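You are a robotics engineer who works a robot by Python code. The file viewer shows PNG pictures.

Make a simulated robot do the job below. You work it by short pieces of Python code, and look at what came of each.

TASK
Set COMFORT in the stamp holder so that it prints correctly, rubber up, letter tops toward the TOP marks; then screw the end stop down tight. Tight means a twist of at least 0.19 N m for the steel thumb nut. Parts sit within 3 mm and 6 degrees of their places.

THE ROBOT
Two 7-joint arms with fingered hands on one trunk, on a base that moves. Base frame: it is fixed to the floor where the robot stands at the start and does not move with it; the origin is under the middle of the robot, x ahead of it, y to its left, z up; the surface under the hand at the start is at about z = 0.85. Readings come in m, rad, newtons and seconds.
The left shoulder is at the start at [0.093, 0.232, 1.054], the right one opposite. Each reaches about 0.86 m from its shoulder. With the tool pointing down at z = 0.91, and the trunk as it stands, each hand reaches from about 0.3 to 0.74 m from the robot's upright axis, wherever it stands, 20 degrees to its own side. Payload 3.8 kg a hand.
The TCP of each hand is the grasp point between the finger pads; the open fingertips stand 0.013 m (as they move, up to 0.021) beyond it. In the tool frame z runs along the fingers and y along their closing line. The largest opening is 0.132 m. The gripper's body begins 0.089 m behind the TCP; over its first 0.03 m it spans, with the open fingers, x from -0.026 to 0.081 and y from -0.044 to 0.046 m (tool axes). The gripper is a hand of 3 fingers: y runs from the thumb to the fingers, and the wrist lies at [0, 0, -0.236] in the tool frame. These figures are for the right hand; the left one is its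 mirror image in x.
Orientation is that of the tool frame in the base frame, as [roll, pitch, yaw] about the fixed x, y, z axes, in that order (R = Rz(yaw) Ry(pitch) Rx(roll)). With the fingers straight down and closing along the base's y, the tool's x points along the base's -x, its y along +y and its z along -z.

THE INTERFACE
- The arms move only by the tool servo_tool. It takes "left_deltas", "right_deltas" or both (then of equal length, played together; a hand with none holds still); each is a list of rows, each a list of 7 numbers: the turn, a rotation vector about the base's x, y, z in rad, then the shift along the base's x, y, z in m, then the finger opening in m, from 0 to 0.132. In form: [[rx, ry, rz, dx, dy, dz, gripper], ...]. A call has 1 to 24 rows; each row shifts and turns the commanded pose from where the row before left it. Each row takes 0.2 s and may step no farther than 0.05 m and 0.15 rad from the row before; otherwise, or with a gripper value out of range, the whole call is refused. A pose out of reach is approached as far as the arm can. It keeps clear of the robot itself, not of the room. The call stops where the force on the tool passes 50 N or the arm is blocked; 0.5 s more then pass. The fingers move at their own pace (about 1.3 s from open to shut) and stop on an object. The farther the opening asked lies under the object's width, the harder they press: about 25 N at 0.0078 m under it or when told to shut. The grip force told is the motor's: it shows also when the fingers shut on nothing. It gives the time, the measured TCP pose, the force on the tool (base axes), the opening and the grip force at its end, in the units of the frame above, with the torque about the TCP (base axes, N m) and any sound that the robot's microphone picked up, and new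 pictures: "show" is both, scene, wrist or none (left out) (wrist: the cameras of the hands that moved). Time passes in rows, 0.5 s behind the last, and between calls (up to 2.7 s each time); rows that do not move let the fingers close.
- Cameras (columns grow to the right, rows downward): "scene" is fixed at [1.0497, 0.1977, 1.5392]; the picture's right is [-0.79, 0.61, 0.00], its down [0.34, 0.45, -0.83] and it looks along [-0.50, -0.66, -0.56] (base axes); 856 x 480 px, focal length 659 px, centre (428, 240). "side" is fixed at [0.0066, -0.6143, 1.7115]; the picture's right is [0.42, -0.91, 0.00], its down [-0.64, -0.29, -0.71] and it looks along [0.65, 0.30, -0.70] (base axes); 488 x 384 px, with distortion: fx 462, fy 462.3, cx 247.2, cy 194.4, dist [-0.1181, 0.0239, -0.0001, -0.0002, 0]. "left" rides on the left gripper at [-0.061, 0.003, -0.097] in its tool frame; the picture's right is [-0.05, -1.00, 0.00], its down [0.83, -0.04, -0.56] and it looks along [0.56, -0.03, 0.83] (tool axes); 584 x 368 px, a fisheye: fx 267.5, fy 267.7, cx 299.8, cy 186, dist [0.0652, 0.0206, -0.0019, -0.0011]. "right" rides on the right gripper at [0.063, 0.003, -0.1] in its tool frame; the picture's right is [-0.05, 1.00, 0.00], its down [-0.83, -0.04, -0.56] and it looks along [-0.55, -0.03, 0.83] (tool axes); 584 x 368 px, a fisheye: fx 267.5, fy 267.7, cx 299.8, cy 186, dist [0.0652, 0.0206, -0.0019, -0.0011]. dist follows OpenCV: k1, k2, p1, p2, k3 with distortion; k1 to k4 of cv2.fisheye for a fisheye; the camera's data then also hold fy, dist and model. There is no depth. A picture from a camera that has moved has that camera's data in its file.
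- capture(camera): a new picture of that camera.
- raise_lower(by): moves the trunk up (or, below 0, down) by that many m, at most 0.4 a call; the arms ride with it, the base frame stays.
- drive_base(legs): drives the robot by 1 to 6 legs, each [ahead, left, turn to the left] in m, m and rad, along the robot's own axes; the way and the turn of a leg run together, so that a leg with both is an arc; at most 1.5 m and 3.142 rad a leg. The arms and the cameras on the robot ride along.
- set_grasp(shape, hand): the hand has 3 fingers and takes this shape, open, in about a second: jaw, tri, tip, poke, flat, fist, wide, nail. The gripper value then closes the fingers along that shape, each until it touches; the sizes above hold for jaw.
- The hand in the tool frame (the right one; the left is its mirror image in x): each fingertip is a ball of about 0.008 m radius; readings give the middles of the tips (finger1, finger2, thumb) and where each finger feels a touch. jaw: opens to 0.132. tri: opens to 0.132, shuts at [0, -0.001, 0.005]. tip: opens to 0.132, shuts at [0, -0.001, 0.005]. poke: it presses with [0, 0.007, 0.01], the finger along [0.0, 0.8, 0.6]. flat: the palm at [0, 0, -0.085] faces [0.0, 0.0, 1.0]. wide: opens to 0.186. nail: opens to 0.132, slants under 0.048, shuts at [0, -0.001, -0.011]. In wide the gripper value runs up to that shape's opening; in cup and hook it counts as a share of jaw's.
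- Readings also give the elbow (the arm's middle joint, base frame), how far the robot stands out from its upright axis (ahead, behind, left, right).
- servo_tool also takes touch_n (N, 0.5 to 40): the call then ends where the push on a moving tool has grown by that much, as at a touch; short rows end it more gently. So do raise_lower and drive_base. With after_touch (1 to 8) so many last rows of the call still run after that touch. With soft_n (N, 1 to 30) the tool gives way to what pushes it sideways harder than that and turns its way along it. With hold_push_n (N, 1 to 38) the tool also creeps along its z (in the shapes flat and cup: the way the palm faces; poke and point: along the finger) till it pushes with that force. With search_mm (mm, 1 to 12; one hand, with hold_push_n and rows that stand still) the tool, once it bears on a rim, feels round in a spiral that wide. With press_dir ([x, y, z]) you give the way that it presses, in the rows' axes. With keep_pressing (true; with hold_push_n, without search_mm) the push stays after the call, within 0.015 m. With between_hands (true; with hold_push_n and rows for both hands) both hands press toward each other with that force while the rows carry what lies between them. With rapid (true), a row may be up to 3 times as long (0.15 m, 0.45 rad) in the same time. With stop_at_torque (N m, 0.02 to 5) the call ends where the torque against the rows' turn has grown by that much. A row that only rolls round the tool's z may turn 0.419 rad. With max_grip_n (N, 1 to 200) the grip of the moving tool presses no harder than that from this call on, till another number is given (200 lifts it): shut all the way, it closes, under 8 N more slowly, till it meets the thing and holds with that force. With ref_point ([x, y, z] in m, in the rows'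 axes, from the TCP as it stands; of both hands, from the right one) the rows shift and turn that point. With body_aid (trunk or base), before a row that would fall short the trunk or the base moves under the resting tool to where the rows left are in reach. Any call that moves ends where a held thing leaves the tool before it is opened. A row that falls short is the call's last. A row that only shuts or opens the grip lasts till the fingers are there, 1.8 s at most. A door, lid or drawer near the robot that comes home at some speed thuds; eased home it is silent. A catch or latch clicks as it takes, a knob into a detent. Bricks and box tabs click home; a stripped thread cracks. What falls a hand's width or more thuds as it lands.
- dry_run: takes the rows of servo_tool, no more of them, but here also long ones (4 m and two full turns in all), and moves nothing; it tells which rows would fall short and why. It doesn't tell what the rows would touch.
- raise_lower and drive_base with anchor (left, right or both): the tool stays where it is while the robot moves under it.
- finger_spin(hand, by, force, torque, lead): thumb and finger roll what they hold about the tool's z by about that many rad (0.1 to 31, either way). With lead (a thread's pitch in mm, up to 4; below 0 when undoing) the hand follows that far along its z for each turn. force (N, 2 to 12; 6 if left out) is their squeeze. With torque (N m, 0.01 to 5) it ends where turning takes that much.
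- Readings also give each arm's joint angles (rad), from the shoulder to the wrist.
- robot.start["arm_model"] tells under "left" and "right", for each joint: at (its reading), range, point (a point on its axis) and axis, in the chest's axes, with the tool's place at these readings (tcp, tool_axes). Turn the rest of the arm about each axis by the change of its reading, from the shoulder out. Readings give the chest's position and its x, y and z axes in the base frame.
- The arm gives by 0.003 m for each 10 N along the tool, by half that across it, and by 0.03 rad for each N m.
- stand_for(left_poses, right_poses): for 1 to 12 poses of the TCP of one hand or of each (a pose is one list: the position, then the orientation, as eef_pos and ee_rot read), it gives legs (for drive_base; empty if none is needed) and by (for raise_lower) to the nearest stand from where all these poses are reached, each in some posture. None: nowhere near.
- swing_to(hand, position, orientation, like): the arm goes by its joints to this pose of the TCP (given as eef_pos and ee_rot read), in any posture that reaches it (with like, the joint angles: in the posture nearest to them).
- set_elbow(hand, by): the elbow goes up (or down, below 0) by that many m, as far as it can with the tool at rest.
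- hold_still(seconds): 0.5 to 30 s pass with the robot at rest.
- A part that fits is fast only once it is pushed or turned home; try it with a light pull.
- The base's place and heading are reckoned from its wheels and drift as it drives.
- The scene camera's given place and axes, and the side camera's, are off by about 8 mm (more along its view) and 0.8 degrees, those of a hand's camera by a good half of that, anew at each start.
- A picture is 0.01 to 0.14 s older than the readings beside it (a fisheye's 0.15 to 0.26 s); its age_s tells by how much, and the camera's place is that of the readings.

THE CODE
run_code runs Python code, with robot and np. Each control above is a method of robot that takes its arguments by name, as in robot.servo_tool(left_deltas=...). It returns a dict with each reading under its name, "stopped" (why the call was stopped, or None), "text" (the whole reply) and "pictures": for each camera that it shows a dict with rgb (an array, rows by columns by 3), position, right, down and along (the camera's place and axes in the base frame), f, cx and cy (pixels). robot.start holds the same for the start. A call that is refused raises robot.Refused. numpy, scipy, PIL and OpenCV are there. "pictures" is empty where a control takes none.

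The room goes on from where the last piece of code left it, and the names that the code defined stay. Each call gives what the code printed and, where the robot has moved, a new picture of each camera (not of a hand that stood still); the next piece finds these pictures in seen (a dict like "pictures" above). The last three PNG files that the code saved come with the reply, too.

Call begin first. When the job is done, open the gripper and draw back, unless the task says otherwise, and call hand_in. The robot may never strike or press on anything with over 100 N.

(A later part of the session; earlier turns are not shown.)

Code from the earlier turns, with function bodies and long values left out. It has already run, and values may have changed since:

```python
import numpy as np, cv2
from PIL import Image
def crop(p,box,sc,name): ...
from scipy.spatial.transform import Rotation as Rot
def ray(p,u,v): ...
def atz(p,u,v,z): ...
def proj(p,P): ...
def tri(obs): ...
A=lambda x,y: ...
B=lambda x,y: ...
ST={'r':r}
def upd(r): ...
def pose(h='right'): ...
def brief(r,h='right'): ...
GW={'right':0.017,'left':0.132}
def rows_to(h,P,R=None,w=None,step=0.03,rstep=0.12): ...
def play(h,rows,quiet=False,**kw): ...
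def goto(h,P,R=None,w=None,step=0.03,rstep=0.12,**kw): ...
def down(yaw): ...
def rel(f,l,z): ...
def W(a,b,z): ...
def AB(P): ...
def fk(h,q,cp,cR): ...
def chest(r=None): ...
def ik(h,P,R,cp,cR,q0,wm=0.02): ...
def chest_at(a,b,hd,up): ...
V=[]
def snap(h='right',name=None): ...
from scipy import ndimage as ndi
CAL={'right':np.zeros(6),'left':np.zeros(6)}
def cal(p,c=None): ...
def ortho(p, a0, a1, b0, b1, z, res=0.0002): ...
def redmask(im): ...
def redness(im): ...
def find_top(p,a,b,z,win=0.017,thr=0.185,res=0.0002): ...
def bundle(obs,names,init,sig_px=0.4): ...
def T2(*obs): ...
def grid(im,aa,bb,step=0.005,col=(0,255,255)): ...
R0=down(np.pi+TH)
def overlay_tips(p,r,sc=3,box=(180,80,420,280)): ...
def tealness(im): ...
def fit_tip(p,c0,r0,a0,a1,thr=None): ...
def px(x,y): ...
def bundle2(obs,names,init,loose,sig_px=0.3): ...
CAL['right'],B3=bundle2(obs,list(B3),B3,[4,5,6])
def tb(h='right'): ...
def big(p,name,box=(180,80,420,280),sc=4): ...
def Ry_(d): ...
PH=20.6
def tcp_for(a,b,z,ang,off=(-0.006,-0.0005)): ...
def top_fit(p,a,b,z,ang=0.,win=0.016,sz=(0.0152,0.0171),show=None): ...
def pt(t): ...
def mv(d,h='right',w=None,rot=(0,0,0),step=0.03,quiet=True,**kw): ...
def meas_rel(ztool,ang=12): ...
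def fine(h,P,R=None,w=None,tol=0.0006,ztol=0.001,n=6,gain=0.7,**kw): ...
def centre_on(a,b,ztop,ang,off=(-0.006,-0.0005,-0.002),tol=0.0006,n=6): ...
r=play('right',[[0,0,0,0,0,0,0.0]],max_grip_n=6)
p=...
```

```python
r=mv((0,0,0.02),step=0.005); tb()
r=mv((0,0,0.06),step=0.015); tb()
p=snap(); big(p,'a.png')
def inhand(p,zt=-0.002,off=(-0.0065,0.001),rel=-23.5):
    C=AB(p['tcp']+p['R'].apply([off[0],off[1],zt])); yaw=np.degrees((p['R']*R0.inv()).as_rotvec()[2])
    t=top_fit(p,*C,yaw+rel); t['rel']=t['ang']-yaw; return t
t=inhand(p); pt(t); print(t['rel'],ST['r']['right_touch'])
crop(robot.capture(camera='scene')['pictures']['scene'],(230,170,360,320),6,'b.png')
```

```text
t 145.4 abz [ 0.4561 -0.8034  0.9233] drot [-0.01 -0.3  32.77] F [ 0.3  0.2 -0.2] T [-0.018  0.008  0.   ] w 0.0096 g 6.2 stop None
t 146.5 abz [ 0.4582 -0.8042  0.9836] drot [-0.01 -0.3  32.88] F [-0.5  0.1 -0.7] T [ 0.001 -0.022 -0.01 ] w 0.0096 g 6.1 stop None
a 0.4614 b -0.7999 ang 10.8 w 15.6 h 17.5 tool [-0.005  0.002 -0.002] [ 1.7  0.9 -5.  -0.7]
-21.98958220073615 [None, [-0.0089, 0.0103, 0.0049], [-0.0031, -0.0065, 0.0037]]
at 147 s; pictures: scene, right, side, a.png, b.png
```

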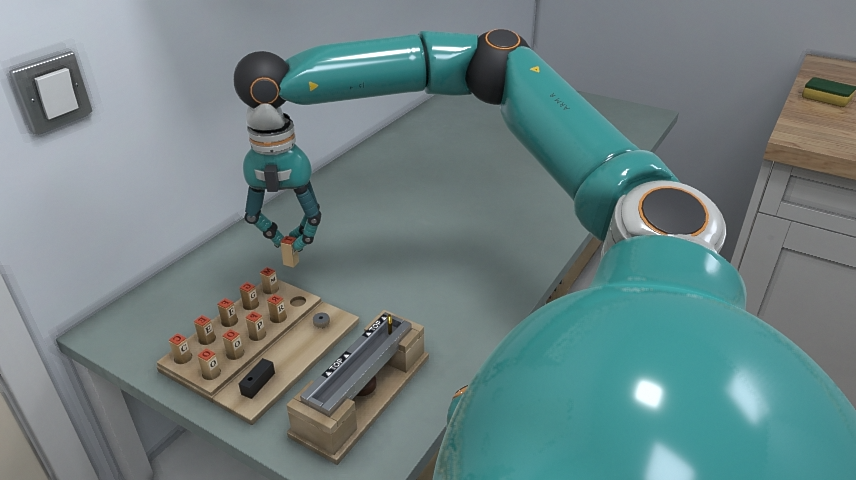

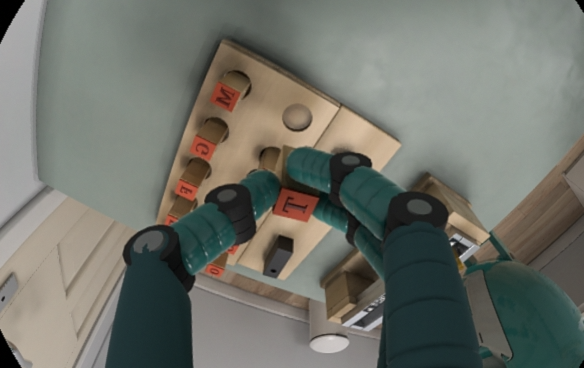

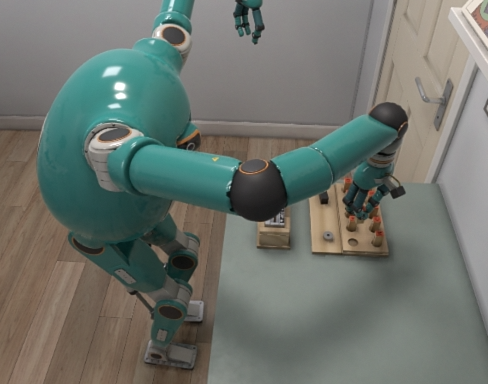

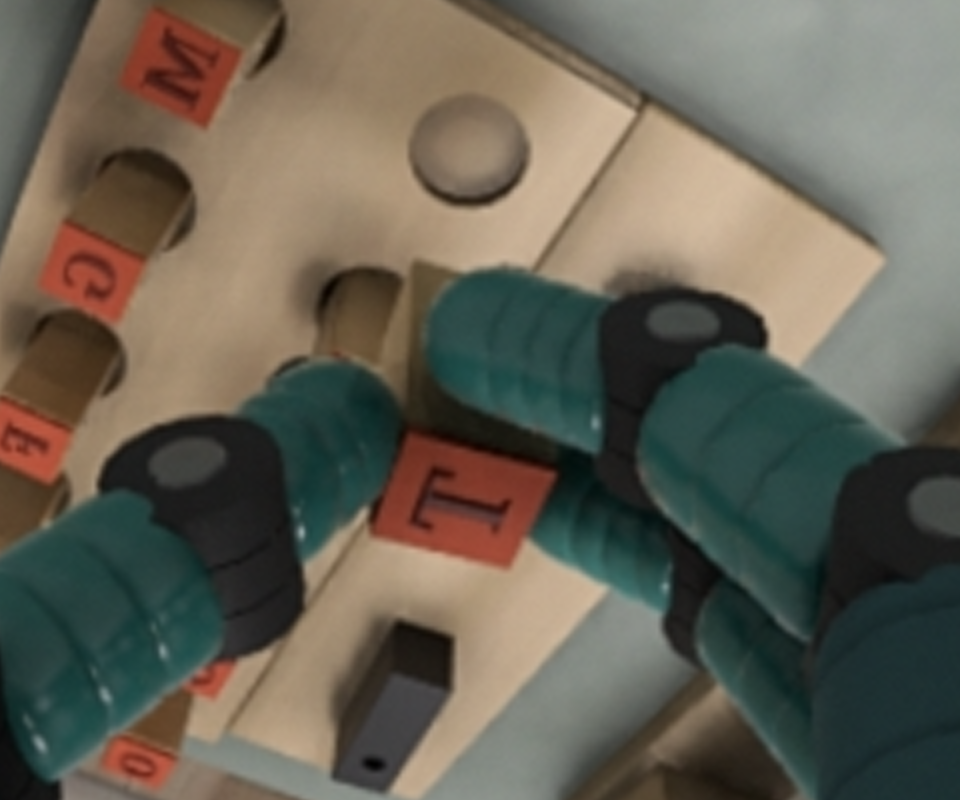

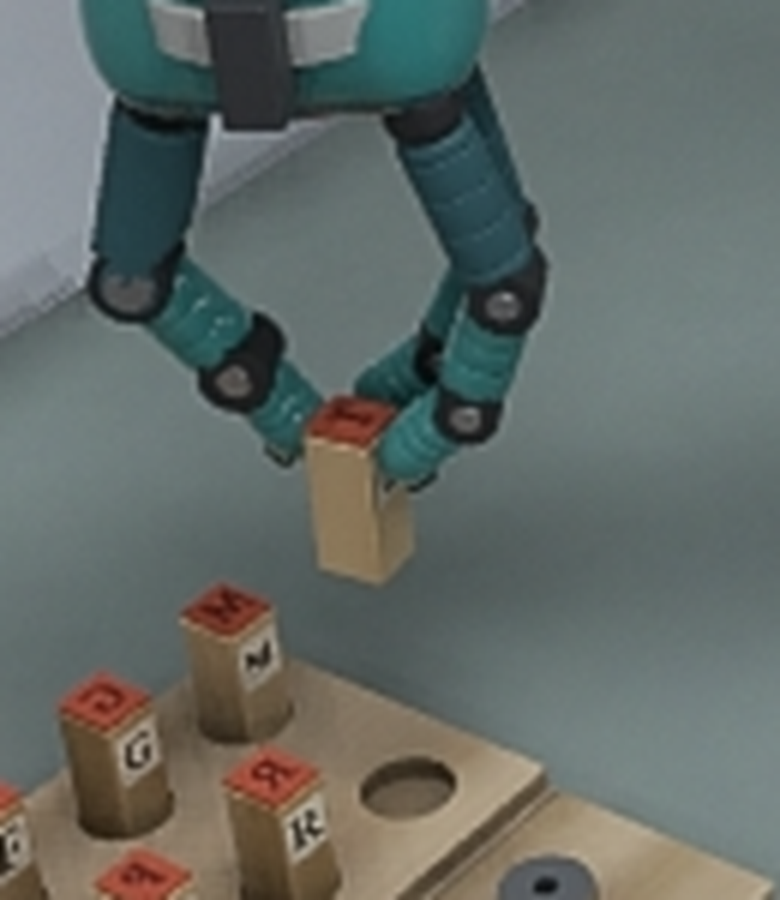

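```python
M=[];RR=[]
for p in V:
    Ri=p['R'].inv(); M.append(Ri.apply(p['position']-p['tcp'])); RR.append(Rot.from_matrix(Ri.as_matrix()@np.stack([p['right'],p['down'],p['along']],1)))
M=np.array(M); Rm_=Rot.concatenate(RR).mean()
print(M.mean(0),M.std(0)); print(np.c_[M*1000,np.array([(r_*Rm_.inv()).as_rotvec() for r_ in RR])*1000][::2].round(1))
```

```text
[ 0.0626  0.0032 -0.1004] [0.0007 0.0007 0.0007]
[[  61.4    3.5  -99.8   -1.1   -0.2    0. ]
 [  63.3    3.  -100.8    1.    -1.    -0.5]
 [  63.6    4.5 -101.3    5.1    1.3    3.4]
 [  61.6    1.5 -100.9    0.5   -1.6    0.6]
 [  61.5    2.9 -100.4    0.2    1.1    2. ]
 [  63.2    2.  -101.7   -0.1   -0.5    2.4]
 [  62.6    4.   -99.8   -0.4    1.6   -1.3]
 [  62.1    2.6 -100.     0.5    1.8   -1.3]
 [  61.     3.3 -100.     0.4   -0.8   -1.2]
 [  61.     3.4 -100.     0.6   -0.8   -1. ]
 [  62.4    3.  -100.4   -1.6    0.     1.4]
 [  62.     2.4 -100.5   -2.     0.1   -2. ]
 [  63.     3.5  -99.7    0.7   -1.9   -0.4]
 [  62.5    2.9 -100.2   -1.9   -1.8    0.3]
 [  62.5    2.9 -100.1   -1.8   -1.7    0.2]
 [  62.9    3.7 -100.5    0.7   -0.6   -0.9]
 [  63.2    2.7  -99.4   -0.6    1.     1.2]
 [  62.7    3.4 -101.1   -1.1    0.5   -0.7]
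 [  62.8    3.6 -101.1    0.8    0.4   -0.7]
 [  62.8    3.3 -101.    -1.1    0.5   -0.7]]
at 147 s; pictures: none, as the robot has not moved
```

```python
MOUNT={'right':(M.mean(0),Rm_.as_matrix())}
def rigid(p,mode):
    mp,mR=MOUNT[p['h']]; q=dict(p)
    Rc=Rot.from_matrix(np.stack([p['right'],p['down'],p['along']],1))*Rot.from_matrix(mR).inv()
    tc=p['position']-Rc.apply(mp)
    w={'tcp':0,'cam':1,'avg':0.5}[mode]
    R=Rot.from_rotvec(w*(Rc*p['R'].inv()).as_rotvec())*p['R']
    # average at the camera place
    cpos=(1-w)*(p['tcp']+p['R'].apply(mp))+w*p['position']
    q['R']=R; q['position']=cpos; q['tcp']=cpos-R.apply(mp)
    A_=R.as_matrix()@mR; q['right'],q['down'],q['along']=A_.T
    return q
idx=range(19,len(V)-6)
for mode in('tcp','cam','avg'):
    out=np.array([[t['a'],t['b']] for t in (top_fit(rigid(V[i],mode),*B3['T'],12) for i in idx)])
    print(mode,out.mean(0),out.std(0)); print(np.round((out-out.mean(0)).T*1000,1))
```

```text
tcp [ 0.462 -0.801] [0.0006 0.0006]
[[ 0.8  0.4  0.4 -1.  -0.4 -0.4 -0.2 -0.5 -0.4 -0.4  0.5  0.4  1.2 -0.  -0.2]
 [-0.5 -0.1  1.   0.4 -0.3  0.6 -0.8 -0.7 -0.7 -0.7  0.8  0.7 -0.3  0.6 -0.1]]
cam [ 0.4619 -0.8009] [0.0004 0.0007]
[[ 0.2  0.8  0.1 -0.1 -0.3 -0.9  0.2 -0.1 -0.  -0.1  0.2  0.2  0.5 -1.   0.2]
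 [-0.2 -0.2  0.5  0.3 -0.3  0.3 -0.4 -0.8 -0.8 -0.8  1.   0.9  1.1 -0.7  0.2]]
avg [ 0.4619 -0.8009] [0.0004 0.0006]
[[ 0.5  0.6  0.3 -0.5 -0.3 -0.6 -0.1 -0.3 -0.2 -0.3  0.3  0.3  0.8 -0.5 -0. ]
 [-0.3 -0.1  0.8  0.3 -0.3  0.4 -0.6 -0.7 -0.7 -0.8  0.9  0.8  0.4 -0.   0. ]]
at 147 s; pictures: none, as the robot has not moved
```

```python
V=[rigid(p,'avg') for p in V]
_snap0=snap
def snap(h='right',name=None):
    p=_snap0(h,name); p=rigid(p,'avg'); V[-1]=p; return p
obs=[]
for vi in list(range(9))+[15]:
    for k,v in B3.items():
        t=find_top(cal(V[vi]),*v,win=0.02)
        if t is None or not(0.014<t['w']<0.018 and 0.015<t['h']<0.019): continue
        t=top_fit(V[vi],*v)
        obs.append((vi,k,proj(cal(V[vi]),W(t['a'],t['b'],v[2]))[0]))
CAL['right'],B3=bundle2(obs,list(B3),B3,[4,5,6])
for k,v in B3.items(): print(k,v)
def T2(*obs):
    X,e=tri([(cal(V[i]),(x+.5)/2-.5,(y+.5)/2-.5) for i,x,y in obs]); return AB(X),e
print('far-left corner',*T2((9,567,501),(10,552,432),(11,515,219),(12,347,297),(13,337,405)))
print('near-left',*T2((9,658,498),(10,668,427),(11,675,207),(12,378,399),(13,370,486)))
print('far-right',*T2((9,506,81),(12,860,266),(13,815,379),(14,372,271)))
print('near-right',*T2((9,649,70),(12,843,373),(14,385,143)))
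print('stud top',*T2((9,578,149),(12,817,351),(13,769,462),(14,420,242)))
mv((0,0,0.012))
P,R=tcp_for(0.615,-0.614,0.996,23.3-PH,off=(-0.0065,0.0015))
goto('right',P,R,step=0.02,quiet=True)
fine('right',P-[0,0,0.022],R,step=0.01); tb()
p=snap(); big(p,'a.png')
```

```text
cal [ 0.004   0.0038  0.0038 -0.0025  0.0033 -0.0036] sd [0.0004 0.0004 0.0005 0.0026 0.0022 0.0029] tips [ 0.9205 -1.1394 -0.9828  0.4471 -0.0305  0.653 ] rms px 0.21814807119629137
[[ 0.    0.27  0.25 -0.2  -2.26 -0.17  0.18]
 [ 1.   -0.32  0.3  -0.18 -1.08 -0.75 -0.63]
 [ 2.   -0.16 -0.42  0.1   1.77 -0.1   0.44]
 [ 3.   -0.14  0.31 -0.23 -0.48  0.25  1.22]
 [ 4.    0.16 -0.18 -0.02 -0.03  4.84 -1.32]
 [ 5.   -0.67  0.89 -0.16  0.47  1.82 -0.9 ]
 [ 6.   -0.07 -0.83  0.31 -1.04 -0.89 -0.38]
 [ 7.    0.04  0.1   0.15 -0.23  1.28 -1.  ]
 [ 8.   -0.02 -0.14  0.55  1.2  -0.3  -0.01]
 [15.    0.16 -0.36 -0.05  0.46 -1.    0.21]]
C [ 0.6371 -0.8564  0.9055]
E [ 0.5935 -0.8562  0.9052]
F [ 0.5496 -0.8559  0.9053]
G [ 0.5059 -0.8557  0.905 ]
M [ 0.4622 -0.8554  0.905 ]
O1 [ 0.6374 -0.8008  0.9055]
O2 [ 0.5939 -0.8006  0.9054]
P [ 0.5499 -0.8003  0.9052]
R [ 0.506  -0.8002  0.9055]
T [ 0.4624 -0.8     0.9054]
far-left corner [ 0.6394 -0.6351  0.9218] [0.8, 0.5, 0.8, 1.4, 0.3]
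near-left [ 0.6399 -0.5925  0.9226] [0.7, 0.2, 0.3, 1.0, 0.2]
far-right [ 0.4628 -0.6344  0.9224] [0.2, 0.3, 0.4, 0.2]
near-right [ 0.4629 -0.5915  0.9226] [0.4, 0.7, 0.3]
stud top [ 0.4825 -0.6132  0.9404] [0.6, 0.3, 0.6, 0.7]
t 153.6 abz [ 0.6092 -0.6175  0.9732] drot [ 0.04  0.24 23.2 ] F [ 0.2  0.3 -0.2] T [ 0.005 -0.013 -0.01 ] w 0.0091 g 6.0 stop None
at 154 s; pictures: scene, right, side, a.png
```

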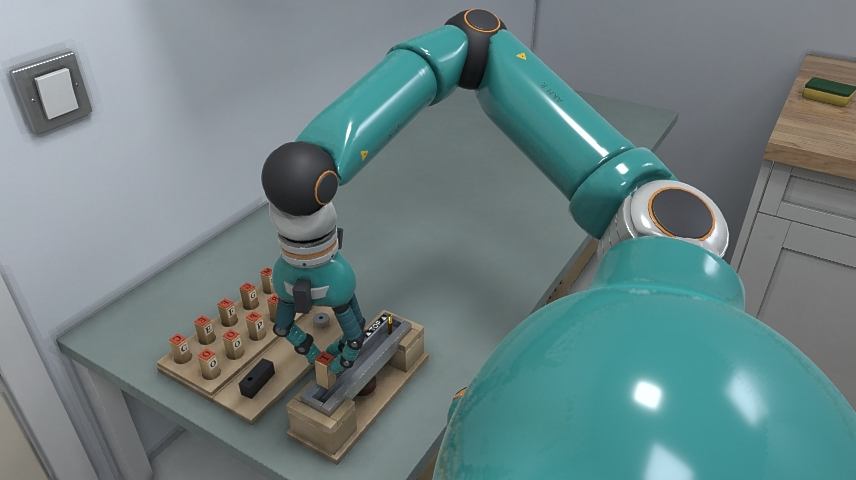

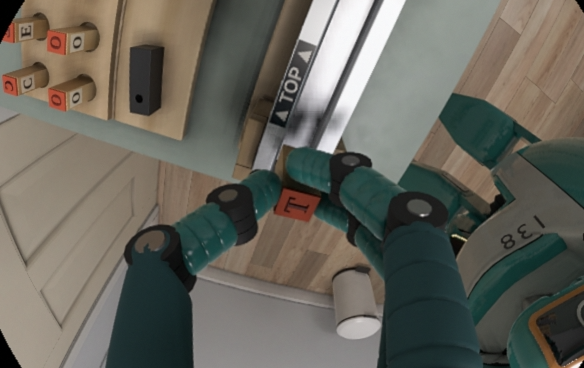

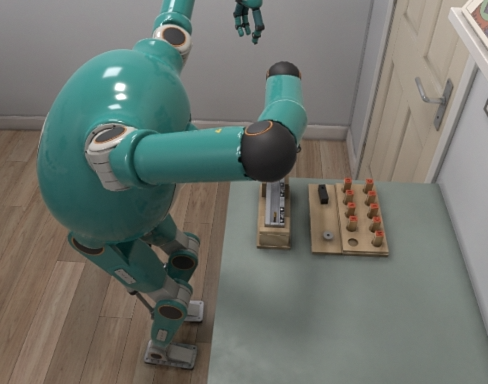

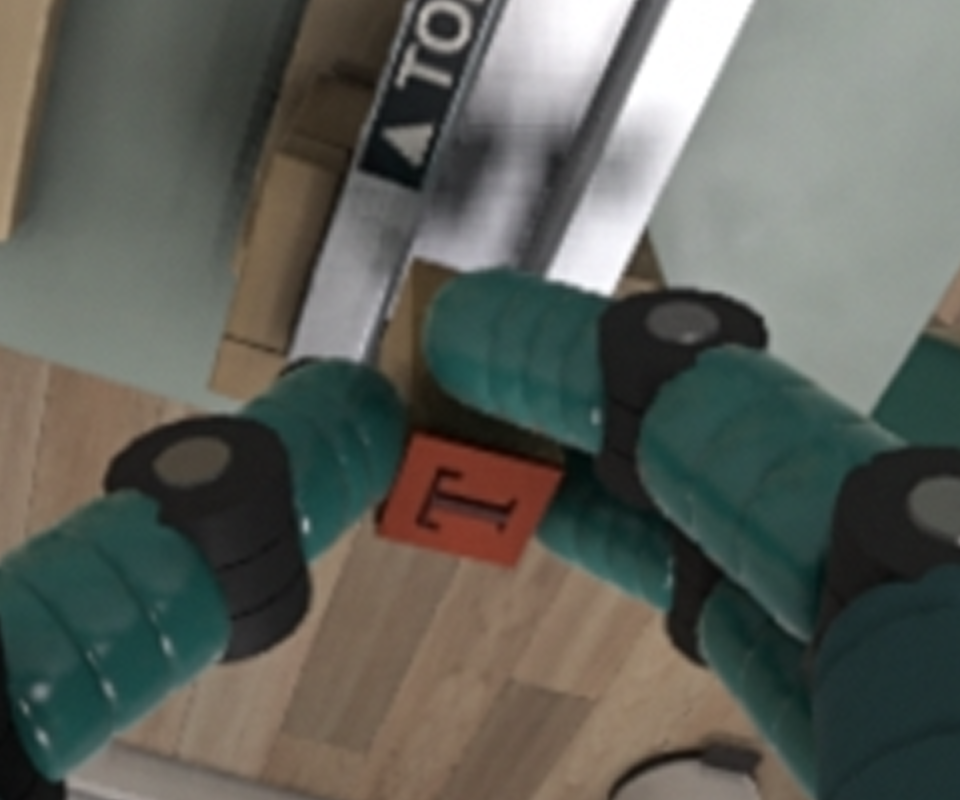

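```python
q=cal(p); zt=p['tcp'][2]+0.002
t=inhand(p); pt(t); print(t['rel'])
for L_ in (0.043,0.045): print('bottom corner',L_,AB(atz(q,*px(414,260),zt-L_)))
for c in [(413,433),(562,466),(514,567),(377,533)]: print('top',AB(atz(q,*px(*c),zt)))
ZR=0.9222
Image.fromarray(grid(*ortho(q,0.53,0.645,-0.645,-0.58,ZR,0.0001))).save('a.png')
def profile(p,a0,a1,z=ZR):
    im,aa,bb=ortho(cal(p),a0,a1,-0.645,-0.582,z,0.0001)
    return bb,im.astype(float).mean((1,2))
def edges(p,a0,a1,z=ZR,thr=1.0):
    from scipy.signal import find_peaks
    bb,v=profile(p,a0,a1,z); g=np.gradient(ndi.gaussian_filter1d(v,1.5))
    pk,_=find_peaks(np.abs(g),height=thr,distance=5)
    return [(round(bb[i]*1000,1),round(g[i],1)) for i in pk]
for a0 in (0.54,0.56,0.58,0.595): print(a0,[(float(x),float(y)) for x,y in edges(p,a0,a0+0.008)])
```

```text
a 0.6141 b -0.6123 ang 1.4 w 15.8 h 17.5 tool [-0.0062  0.0026 -0.002 ] [ 2.3  1.5 -6.  -1.3]
-21.796293786060918
bottom corner 0.043 [ 0.6076 -0.6231  0.9324]
bottom corner 0.045 [ 0.6085 -0.6229  0.9304]
top [ 0.6074 -0.6211  0.9754]
top [ 0.6059 -0.6045  0.9754]
top [ 0.6212 -0.6041  0.9754]
top [ 0.6219 -0.6206  0.9754]
0.54 [(-635.2, 18.3), (-624.2, -14.6), (-622.8, 19.8), (-606.6, -17.4), (-604.5, 3.1), (-602.3, 13.8), (-591.5, -10.9)]
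0.56 [(-635.4, 10.5), (-634.4, -10.5), (-633.1, 2.5), (-627.6, 1.1), (-626.1, -3.0), (-625.0, 7.1), (-624.0, -7.9), (-623.0, 16.3), (-608.8, -1.0), (-606.8, -16.0), (-604.6, 3.3), (-602.4, 12.2), (-591.6, -10.1)]
0.58 [(-635.7, 6.9), (-634.6, -8.6), (-633.5, 10.2), (-632.3, -6.9), (-626.3, -3.0), (-625.1, 8.9), (-624.1, -4.3), (-623.0, 5.9), (-617.6, 1.0), (-611.7, -1.1), (-609.0, -1.3), (-606.9, -6.1), (-604.7, 2.7), (-602.3, 7.4), (-595.1, 1.5), (-593.4, 1.3), (-591.7, -7.8)]
0.595 [(-636.9, -1.1), (-635.8, 5.8), (-634.6, -4.9), (-626.3, -3.0), (-625.1, 4.0), (-617.5, 2.7), (-614.5, 1.7), (-611.1, -2.0), (-608.9, -2.7), (-607.2, -1.9), (-606.0, 1.1), (-604.9, 1.6), (-602.4, 10.3), (-591.7, -15.0), (-590.3, 2.1), (-587.5, 1.5), (-585.9, 1.4)]
at 154 s; pictures: a.png
```

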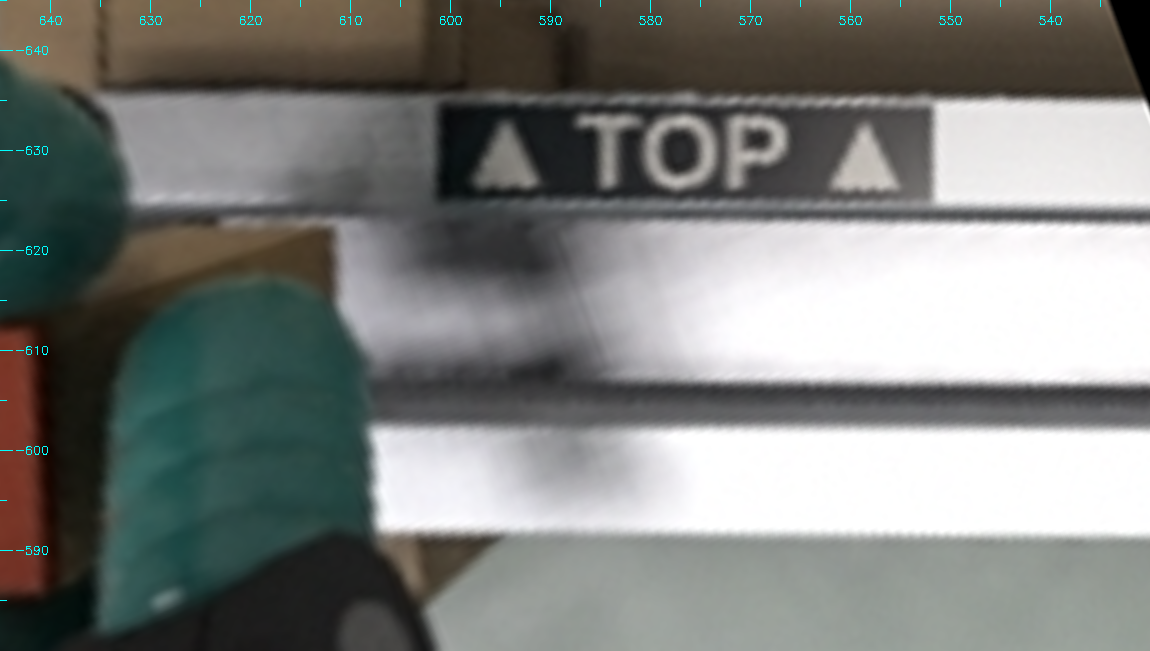

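```python
LB=0.045
def foot(p,t,zt,show=None):
    q=cal(p); a0,b0=t['a']-0.008,t['b']-0.009
    im,aa,bb=ortho(q,a0-0.008,a0+0.016,b0-0.008,b0+0.012,zt-LB,0.0001)
    f=im.astype(float); br=ndi.gaussian_filter((f[...,0]-f[...,2])/(f[...,0]+f[...,2]+10),1.5)
    lum=ndi.gaussian_filter(f.mean(-1),1.5)
    m=br>0.13; lab,n=ndi.label(m)
    seed=lab[int((b0+0.002-bb[0])/1e-4),int((aa[0]-a0-0.005)/1e-4)]
    if seed==0: seed=1+np.argmax(ndi.sum(m,lab,range(1,n+1)))
    m=lab==seed; ys,xs=np.nonzero(m)
    k=np.argmax(xs-ys); x0,y0=xs[k],ys[k]
    gy,gx=np.gradient(lum)
    eb=np.median([y0-14+np.argmin(gy[max(y0-14,0):y0+10,x]) for x in range(x0-45,x0-10)])
    ea=np.median([x0-10+np.argmax(gx[y,x0-10:x0+16]) for y in range(y0+6,y0+22)])
    if show:
        g=im.copy(); cv2.line(g,(0,int(eb)),(300,int(eb)),(255,0,0),1); cv2.line(g,(int(ea),0),(int(ea),300),(255,0,0),1); Image.fromarray(cv2.resize(g,None,fx=2,fy=2)).save(show)
    return aa[0]-ea*1e-4,bb[0]+eb*1e-4
def chan(p,a0,a1):
    bb,v=profile(p,a0,a1); g=np.gradient(ndi.gaussian_filter1d(v,1.5))
    def pk(c,sg,w=0.0018):
        m=np.abs(bb-c)<w; return bb[m][np.argmax(sg*g[m])]
    e2=pk(-0.6024,1,0.003); sh=e2+0.6024
    e3=pk(-0.5916+sh,-1); e0=pk(-0.6354+sh,1,0.001)
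    return np.array([e0+0.0219,e2-0.011,e3-0.0219])
def look(show='b.png'):
    p=snap(); t=inhand(p); zt=p['tcp'][2]+0.002
    fa,fb=foot(p,t,zt,show); c=chan(p,t['a']-0.035,t['a']-0.015)
    print('top a %.4f b %.4f ang %.1f | foot centre a %.4f b %.4f z %.4f | channel'%(t['a'],t['b'],t['ang'],fa+0.008,fb+0.009,zt-LB),c,'tool',t['tool'])
    return p,t,(fa+0.008,fb+0.009),c.mean()
look();
mv((0,-0.0007,-0.004),rot=(1.8,0,-1.5)); tb()
p,t,ft,c=look(); big(p,'a.png');
```

```text
top a 0.6142 b -0.6124 ang 1.2 | foot centre a 0.6160 b -0.6141 z 0.9304 | channel [-0.6138 -0.6134 -0.6137] tool [-0.0061  0.0026 -0.002 ]
t 155.2 abz [ 0.6086 -0.6182  0.9703] drot [ 1.85  0.01 21.83] F [ 0.3 -0.1  0.5] T [-0.022 -0.001  0.01 ] w 0.0091 g 6.0 stop None
top a 0.6139 b -0.6137 ang -0.7 | foot centre a 0.6151 b -0.6137 z 0.9268 | channel [-0.6137 -0.6131 -0.6134] tool [-0.0062  0.0027 -0.002 ]
at 156 s; pictures: scene, right, side, b.png, a.png
```

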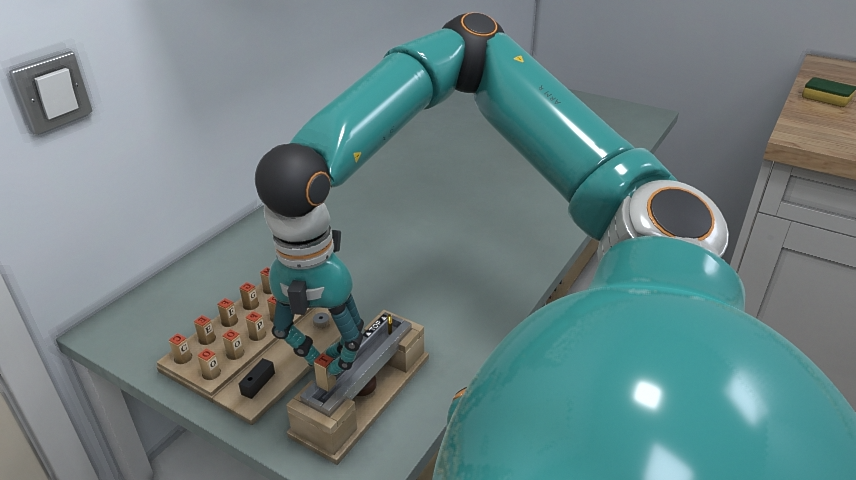

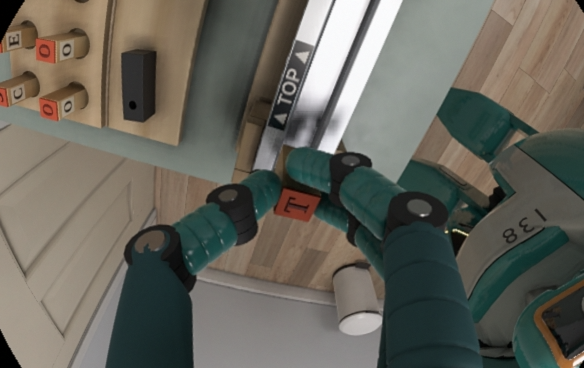

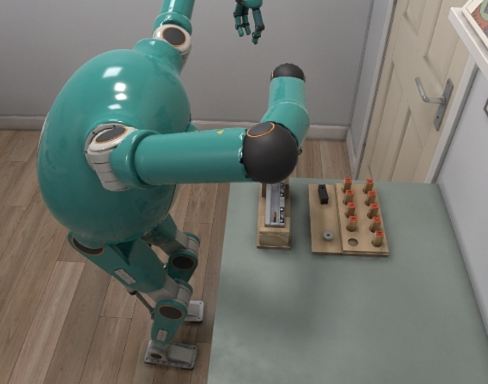

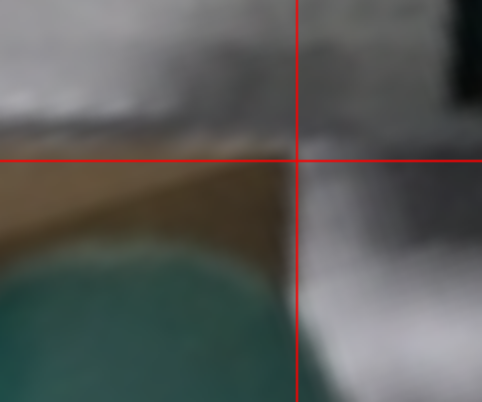

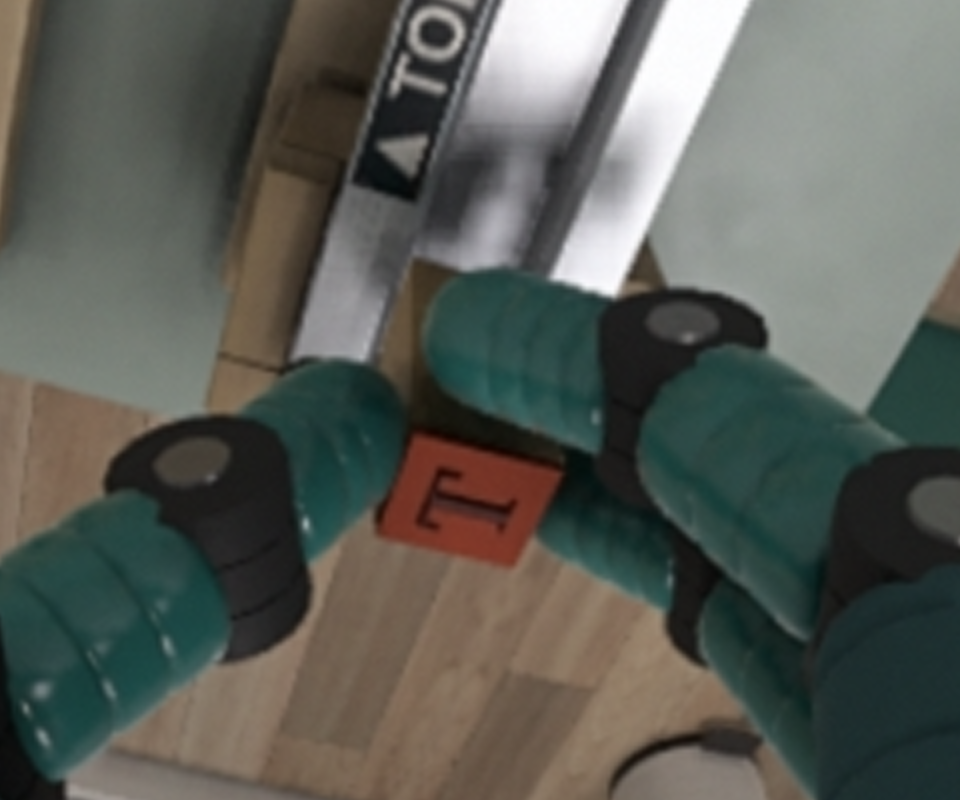

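```python
r=mv((0,0.0002,-0.012),step=0.002,touch_n=2.5,quiet=False); tb()
if not r['stopped']:
    r=mv((0,0,-0.012),step=0.001,touch_n=2.0,quiet=False); tb()
p=snap(); tb(); big(p,'a.png'); pt(inhand(p))
```

```text
t 157.3 pos [ 0.8006 -0.3333  0.9587] rot [ 178.3    0.3 -135.3] F [-0.3, 0.1, -0.4] T [0.0, -0.02, 0.01] w 0.009 g 6.0 stop None
    right_touch: [-, [-0.0092, 0.0113, 0.0048], [-0.003, -0.0071, 0.0044]] | right joints allow a turn about the tool's z of: [1.92, -4.189]
t 157.3 abz [ 0.6078 -0.6186  0.9587] drot [ 1.74 -0.02 21.83] F [-0.2  0.2 -0.4] T [-0.008 -0.018  0.01 ] w 0.009 g 6.0 stop None
t 160.2 pos [ 0.8006 -0.3321  0.9491] rot [ 178.3    0.3 -135.3] F [-0.3, -0.3, 1.9] T [0.05, -0.01, -0.01] w 0.0101 g 5.7 stop stopped in row 12 (right hand): the force on the tool changed by as much as was asked; the commanded pose now lies on the row's line, as far along as the tool got
    right_touch: [-, [-0.0086, 0.0101, 0.0049], [-0.0032, -0.0058, 0.0041]] | right joints allow a turn about the tool's z of: [2.443, -4.189] | stopped in row 12 (right hand): the force on the tool changed by as much as was asked; the commanded pose now lies on the row's line, as far along as the tool got
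t 160.2 abz [ 0.6083 -0.6175  0.9491] drot [ 1.74 -0.02 21.83] F [-0.4 -0.2  1.9] T [ 0.042 -0.029 -0.01 ] w 0.0101 g 5.7 stop stopped in row 12 (right hand): the force on the tool changed by as much as was asked; the commanded pose now lies on the row's line, as far along as the tool got
t 160.7 abz [ 0.6082 -0.6176  0.9491] drot [ 1.74 -0.02 21.83] F [ 0.3 -0.8  1.5] T [ 0.032 -0.002 -0.01 ] w 0.0101 g 6.3 stop None
a 0.6138 b -0.6144 ang -0.5 w 16.0 h 17.8 tool [-0.0066  0.0019 -0.002 ] [ 0.2  0.1 -6.2 -0. ]
at 161 s; pictures: scene, right, side, a.png
```

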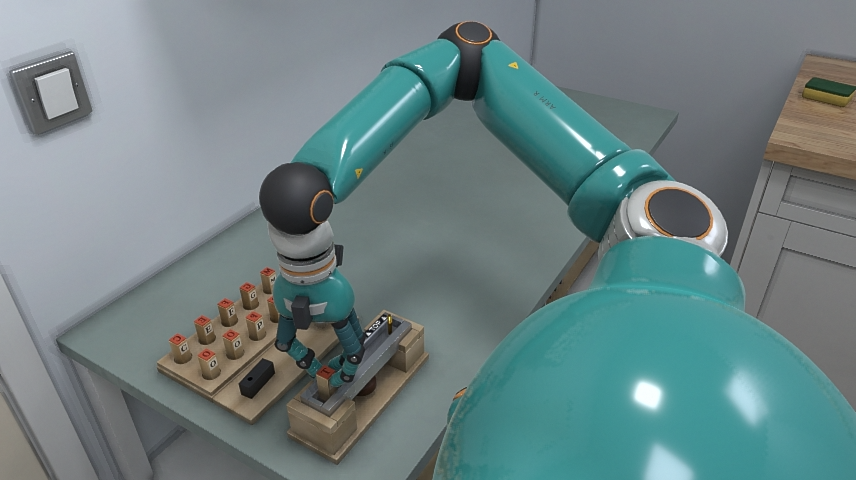

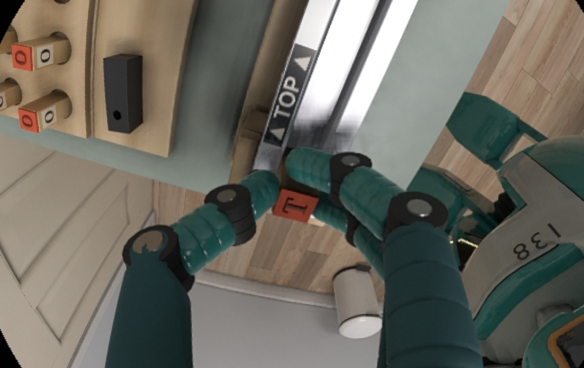

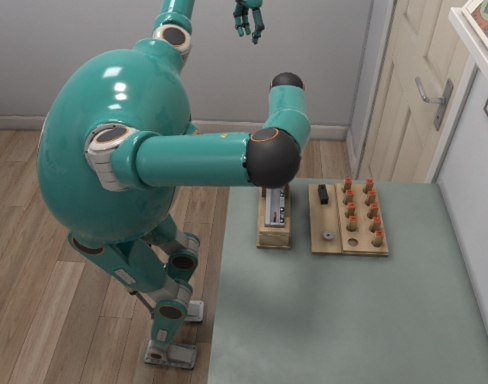

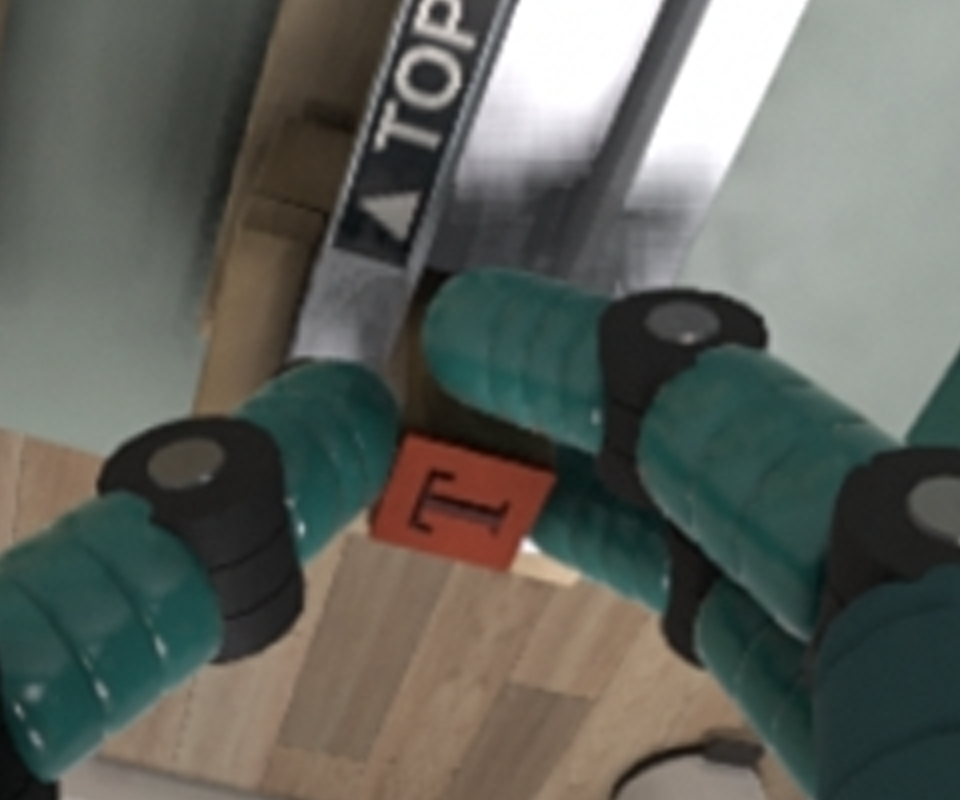

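```python
def tb(h='right'):
    r=ST['r']; p0,Rm=pose(h)
    print('t',r['t'],'abz',AB(p0),'drot',np.round(np.degrees(AB((Rm*R0.inv()).as_rotvec())),2),'F',np.round(AB(r[h+'_contact_force']),1),'T',np.round(AB(r[h+'_ft_torque']),3),'w',r[h+'_width'],'g',r[h+'_grip_force'],'stop',(r['stopped'] or '')[:75])
def play(h,rows,quiet=False,**kw):
    for i in range(0,len(rows),24):
        k=dict(kw)
        if i+24<len(rows): k.pop('show',None)
        r=upd(robot.servo_tool(**{h+'_deltas':rows[i:i+24]},**k))
        GW[h]=rows[min(i+23,len(rows)-1)][6]
        if r['stopped']: break
    if not quiet or (r['stopped'] and 'as much as was asked' not in r['stopped']) or 'out of reach' in r['text'] or 'sound' in r['text']: brief(r,h)
    return r
mv((0,0,0.0025)); tb()
r=mv((0.010,0,0),step=0.002,touch_n=2); tb()
p=snap(); t=inhand(p); pt(t); big(p,'a.png')
crop(robot.capture(camera='scene')['pictures']['scene'],(270,330,390,440),7,'b.png')
Image.fromarray(grid(*ortho(cal(p),0.56,0.66,-0.645,-0.58,ZR,0.0001))).save('c.png')
```

```text
t 161.2 abz [ 0.6093 -0.6173  0.9503] drot [ 1.74 -0.02 21.83] F [-0.1 -0.1  0.7] T [0.045 0.003 0.01 ] w 0.0101 g 6.0 stop 
t 162.5 abz [ 0.6174 -0.6175  0.9505] drot [ 1.74 -0.02 21.83] F [-0.1  0.4  0.3] T [-0.011  0.026  0.   ] w 0.0101 g 6.0 stop 
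a 0.6223 b -0.6140 ang -0.9 w 15.8 h 17.8 tool [-0.0065  0.002  -0.002 ] [ 0.5  0.7 -5.  -0.4]
at 163 s; pictures: scene, right, side, a.png, b.png, c.png
```

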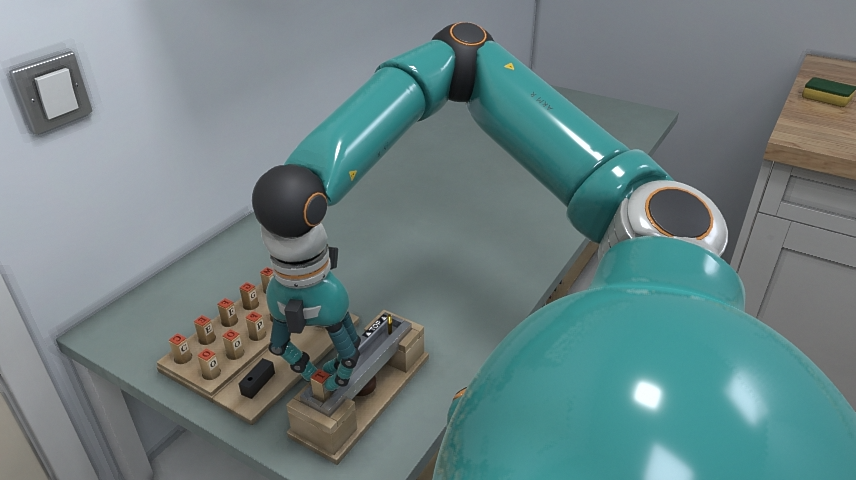

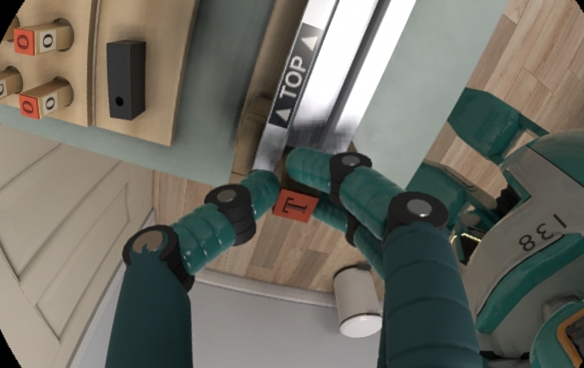

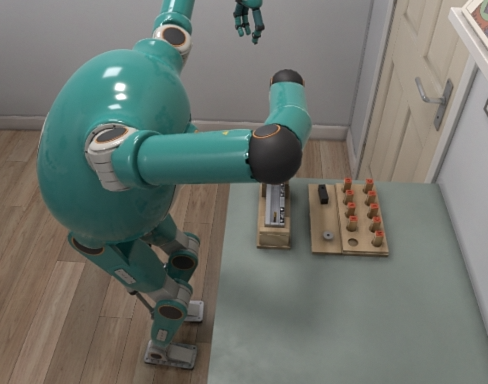

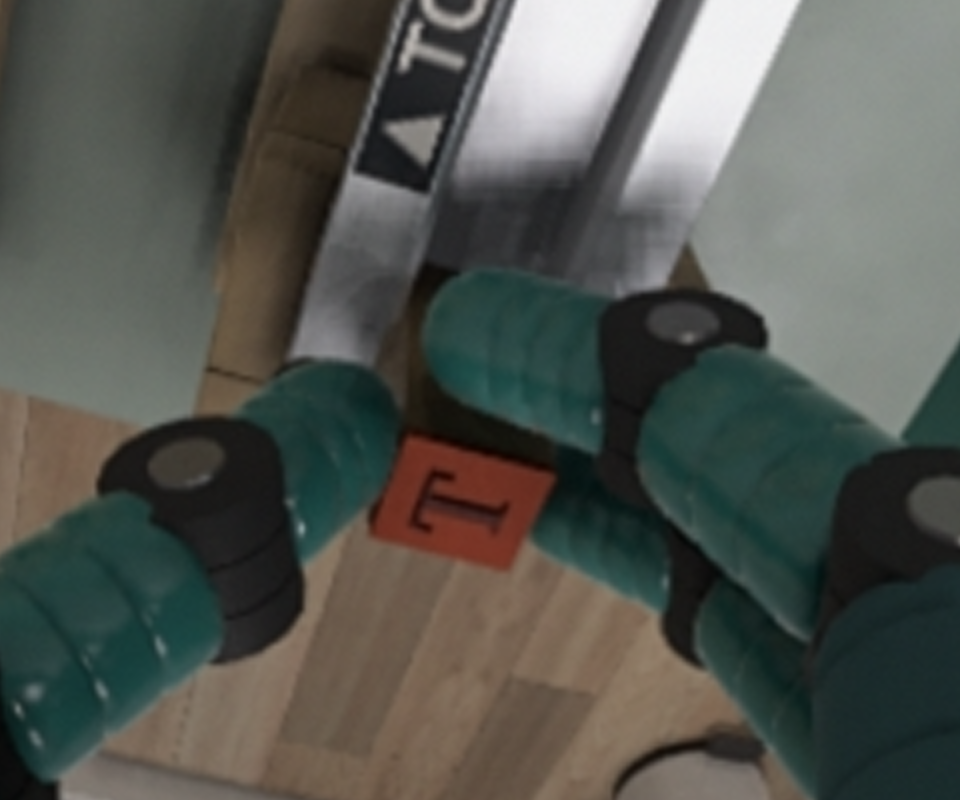

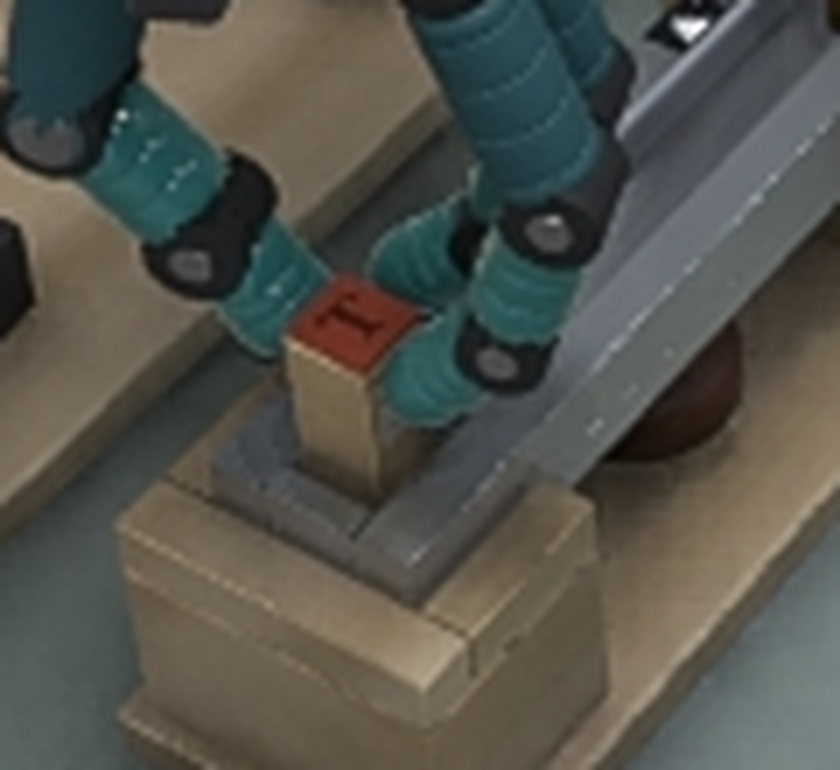

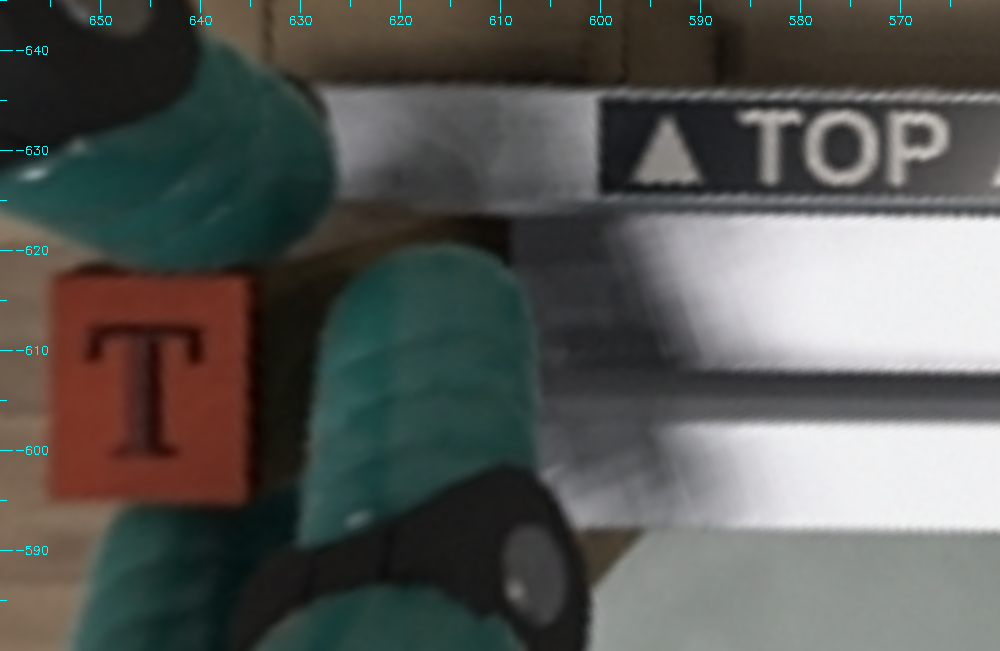

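```python
def labeledge(p,a=0.6007,sg=1):
    im,aa,bb=ortho(cal(p),a-0.004,a+0.004,-0.6335,-0.6265,ZR,0.00005)
    v=ndi.gaussian_filter1d(im.astype(float).mean((0,2)),3); g=-np.gradient(v)*sg
    return aa[np.argmax(g)]
print(labeledge(p))
r=mv((0.003,0,0),step=0.001,touch_n=1.5); tb()
p=snap(); t=inhand(p); pt(t); print('rel label',t['a']-labeledge(p)); big(p,'a.png')
```

```text
0.6002500000000005
t 163.9 abz [ 0.6213 -0.617   0.9517] drot [ 1.74 -0.02 21.83] F [0.  0.1 0.1] T [ 0.016 -0.039  0.02 ] w 0.0101 g 5.7 stop 
a 0.6267 b -0.6132 ang -0.6 w 15.8 h 17.8 tool [-0.0065  0.002  -0.002 ] [ 0.9  0.5 -5.4 -0.5]
rel label 0.025223265718528953
at 164 s; pictures: scene, side, a.png
```

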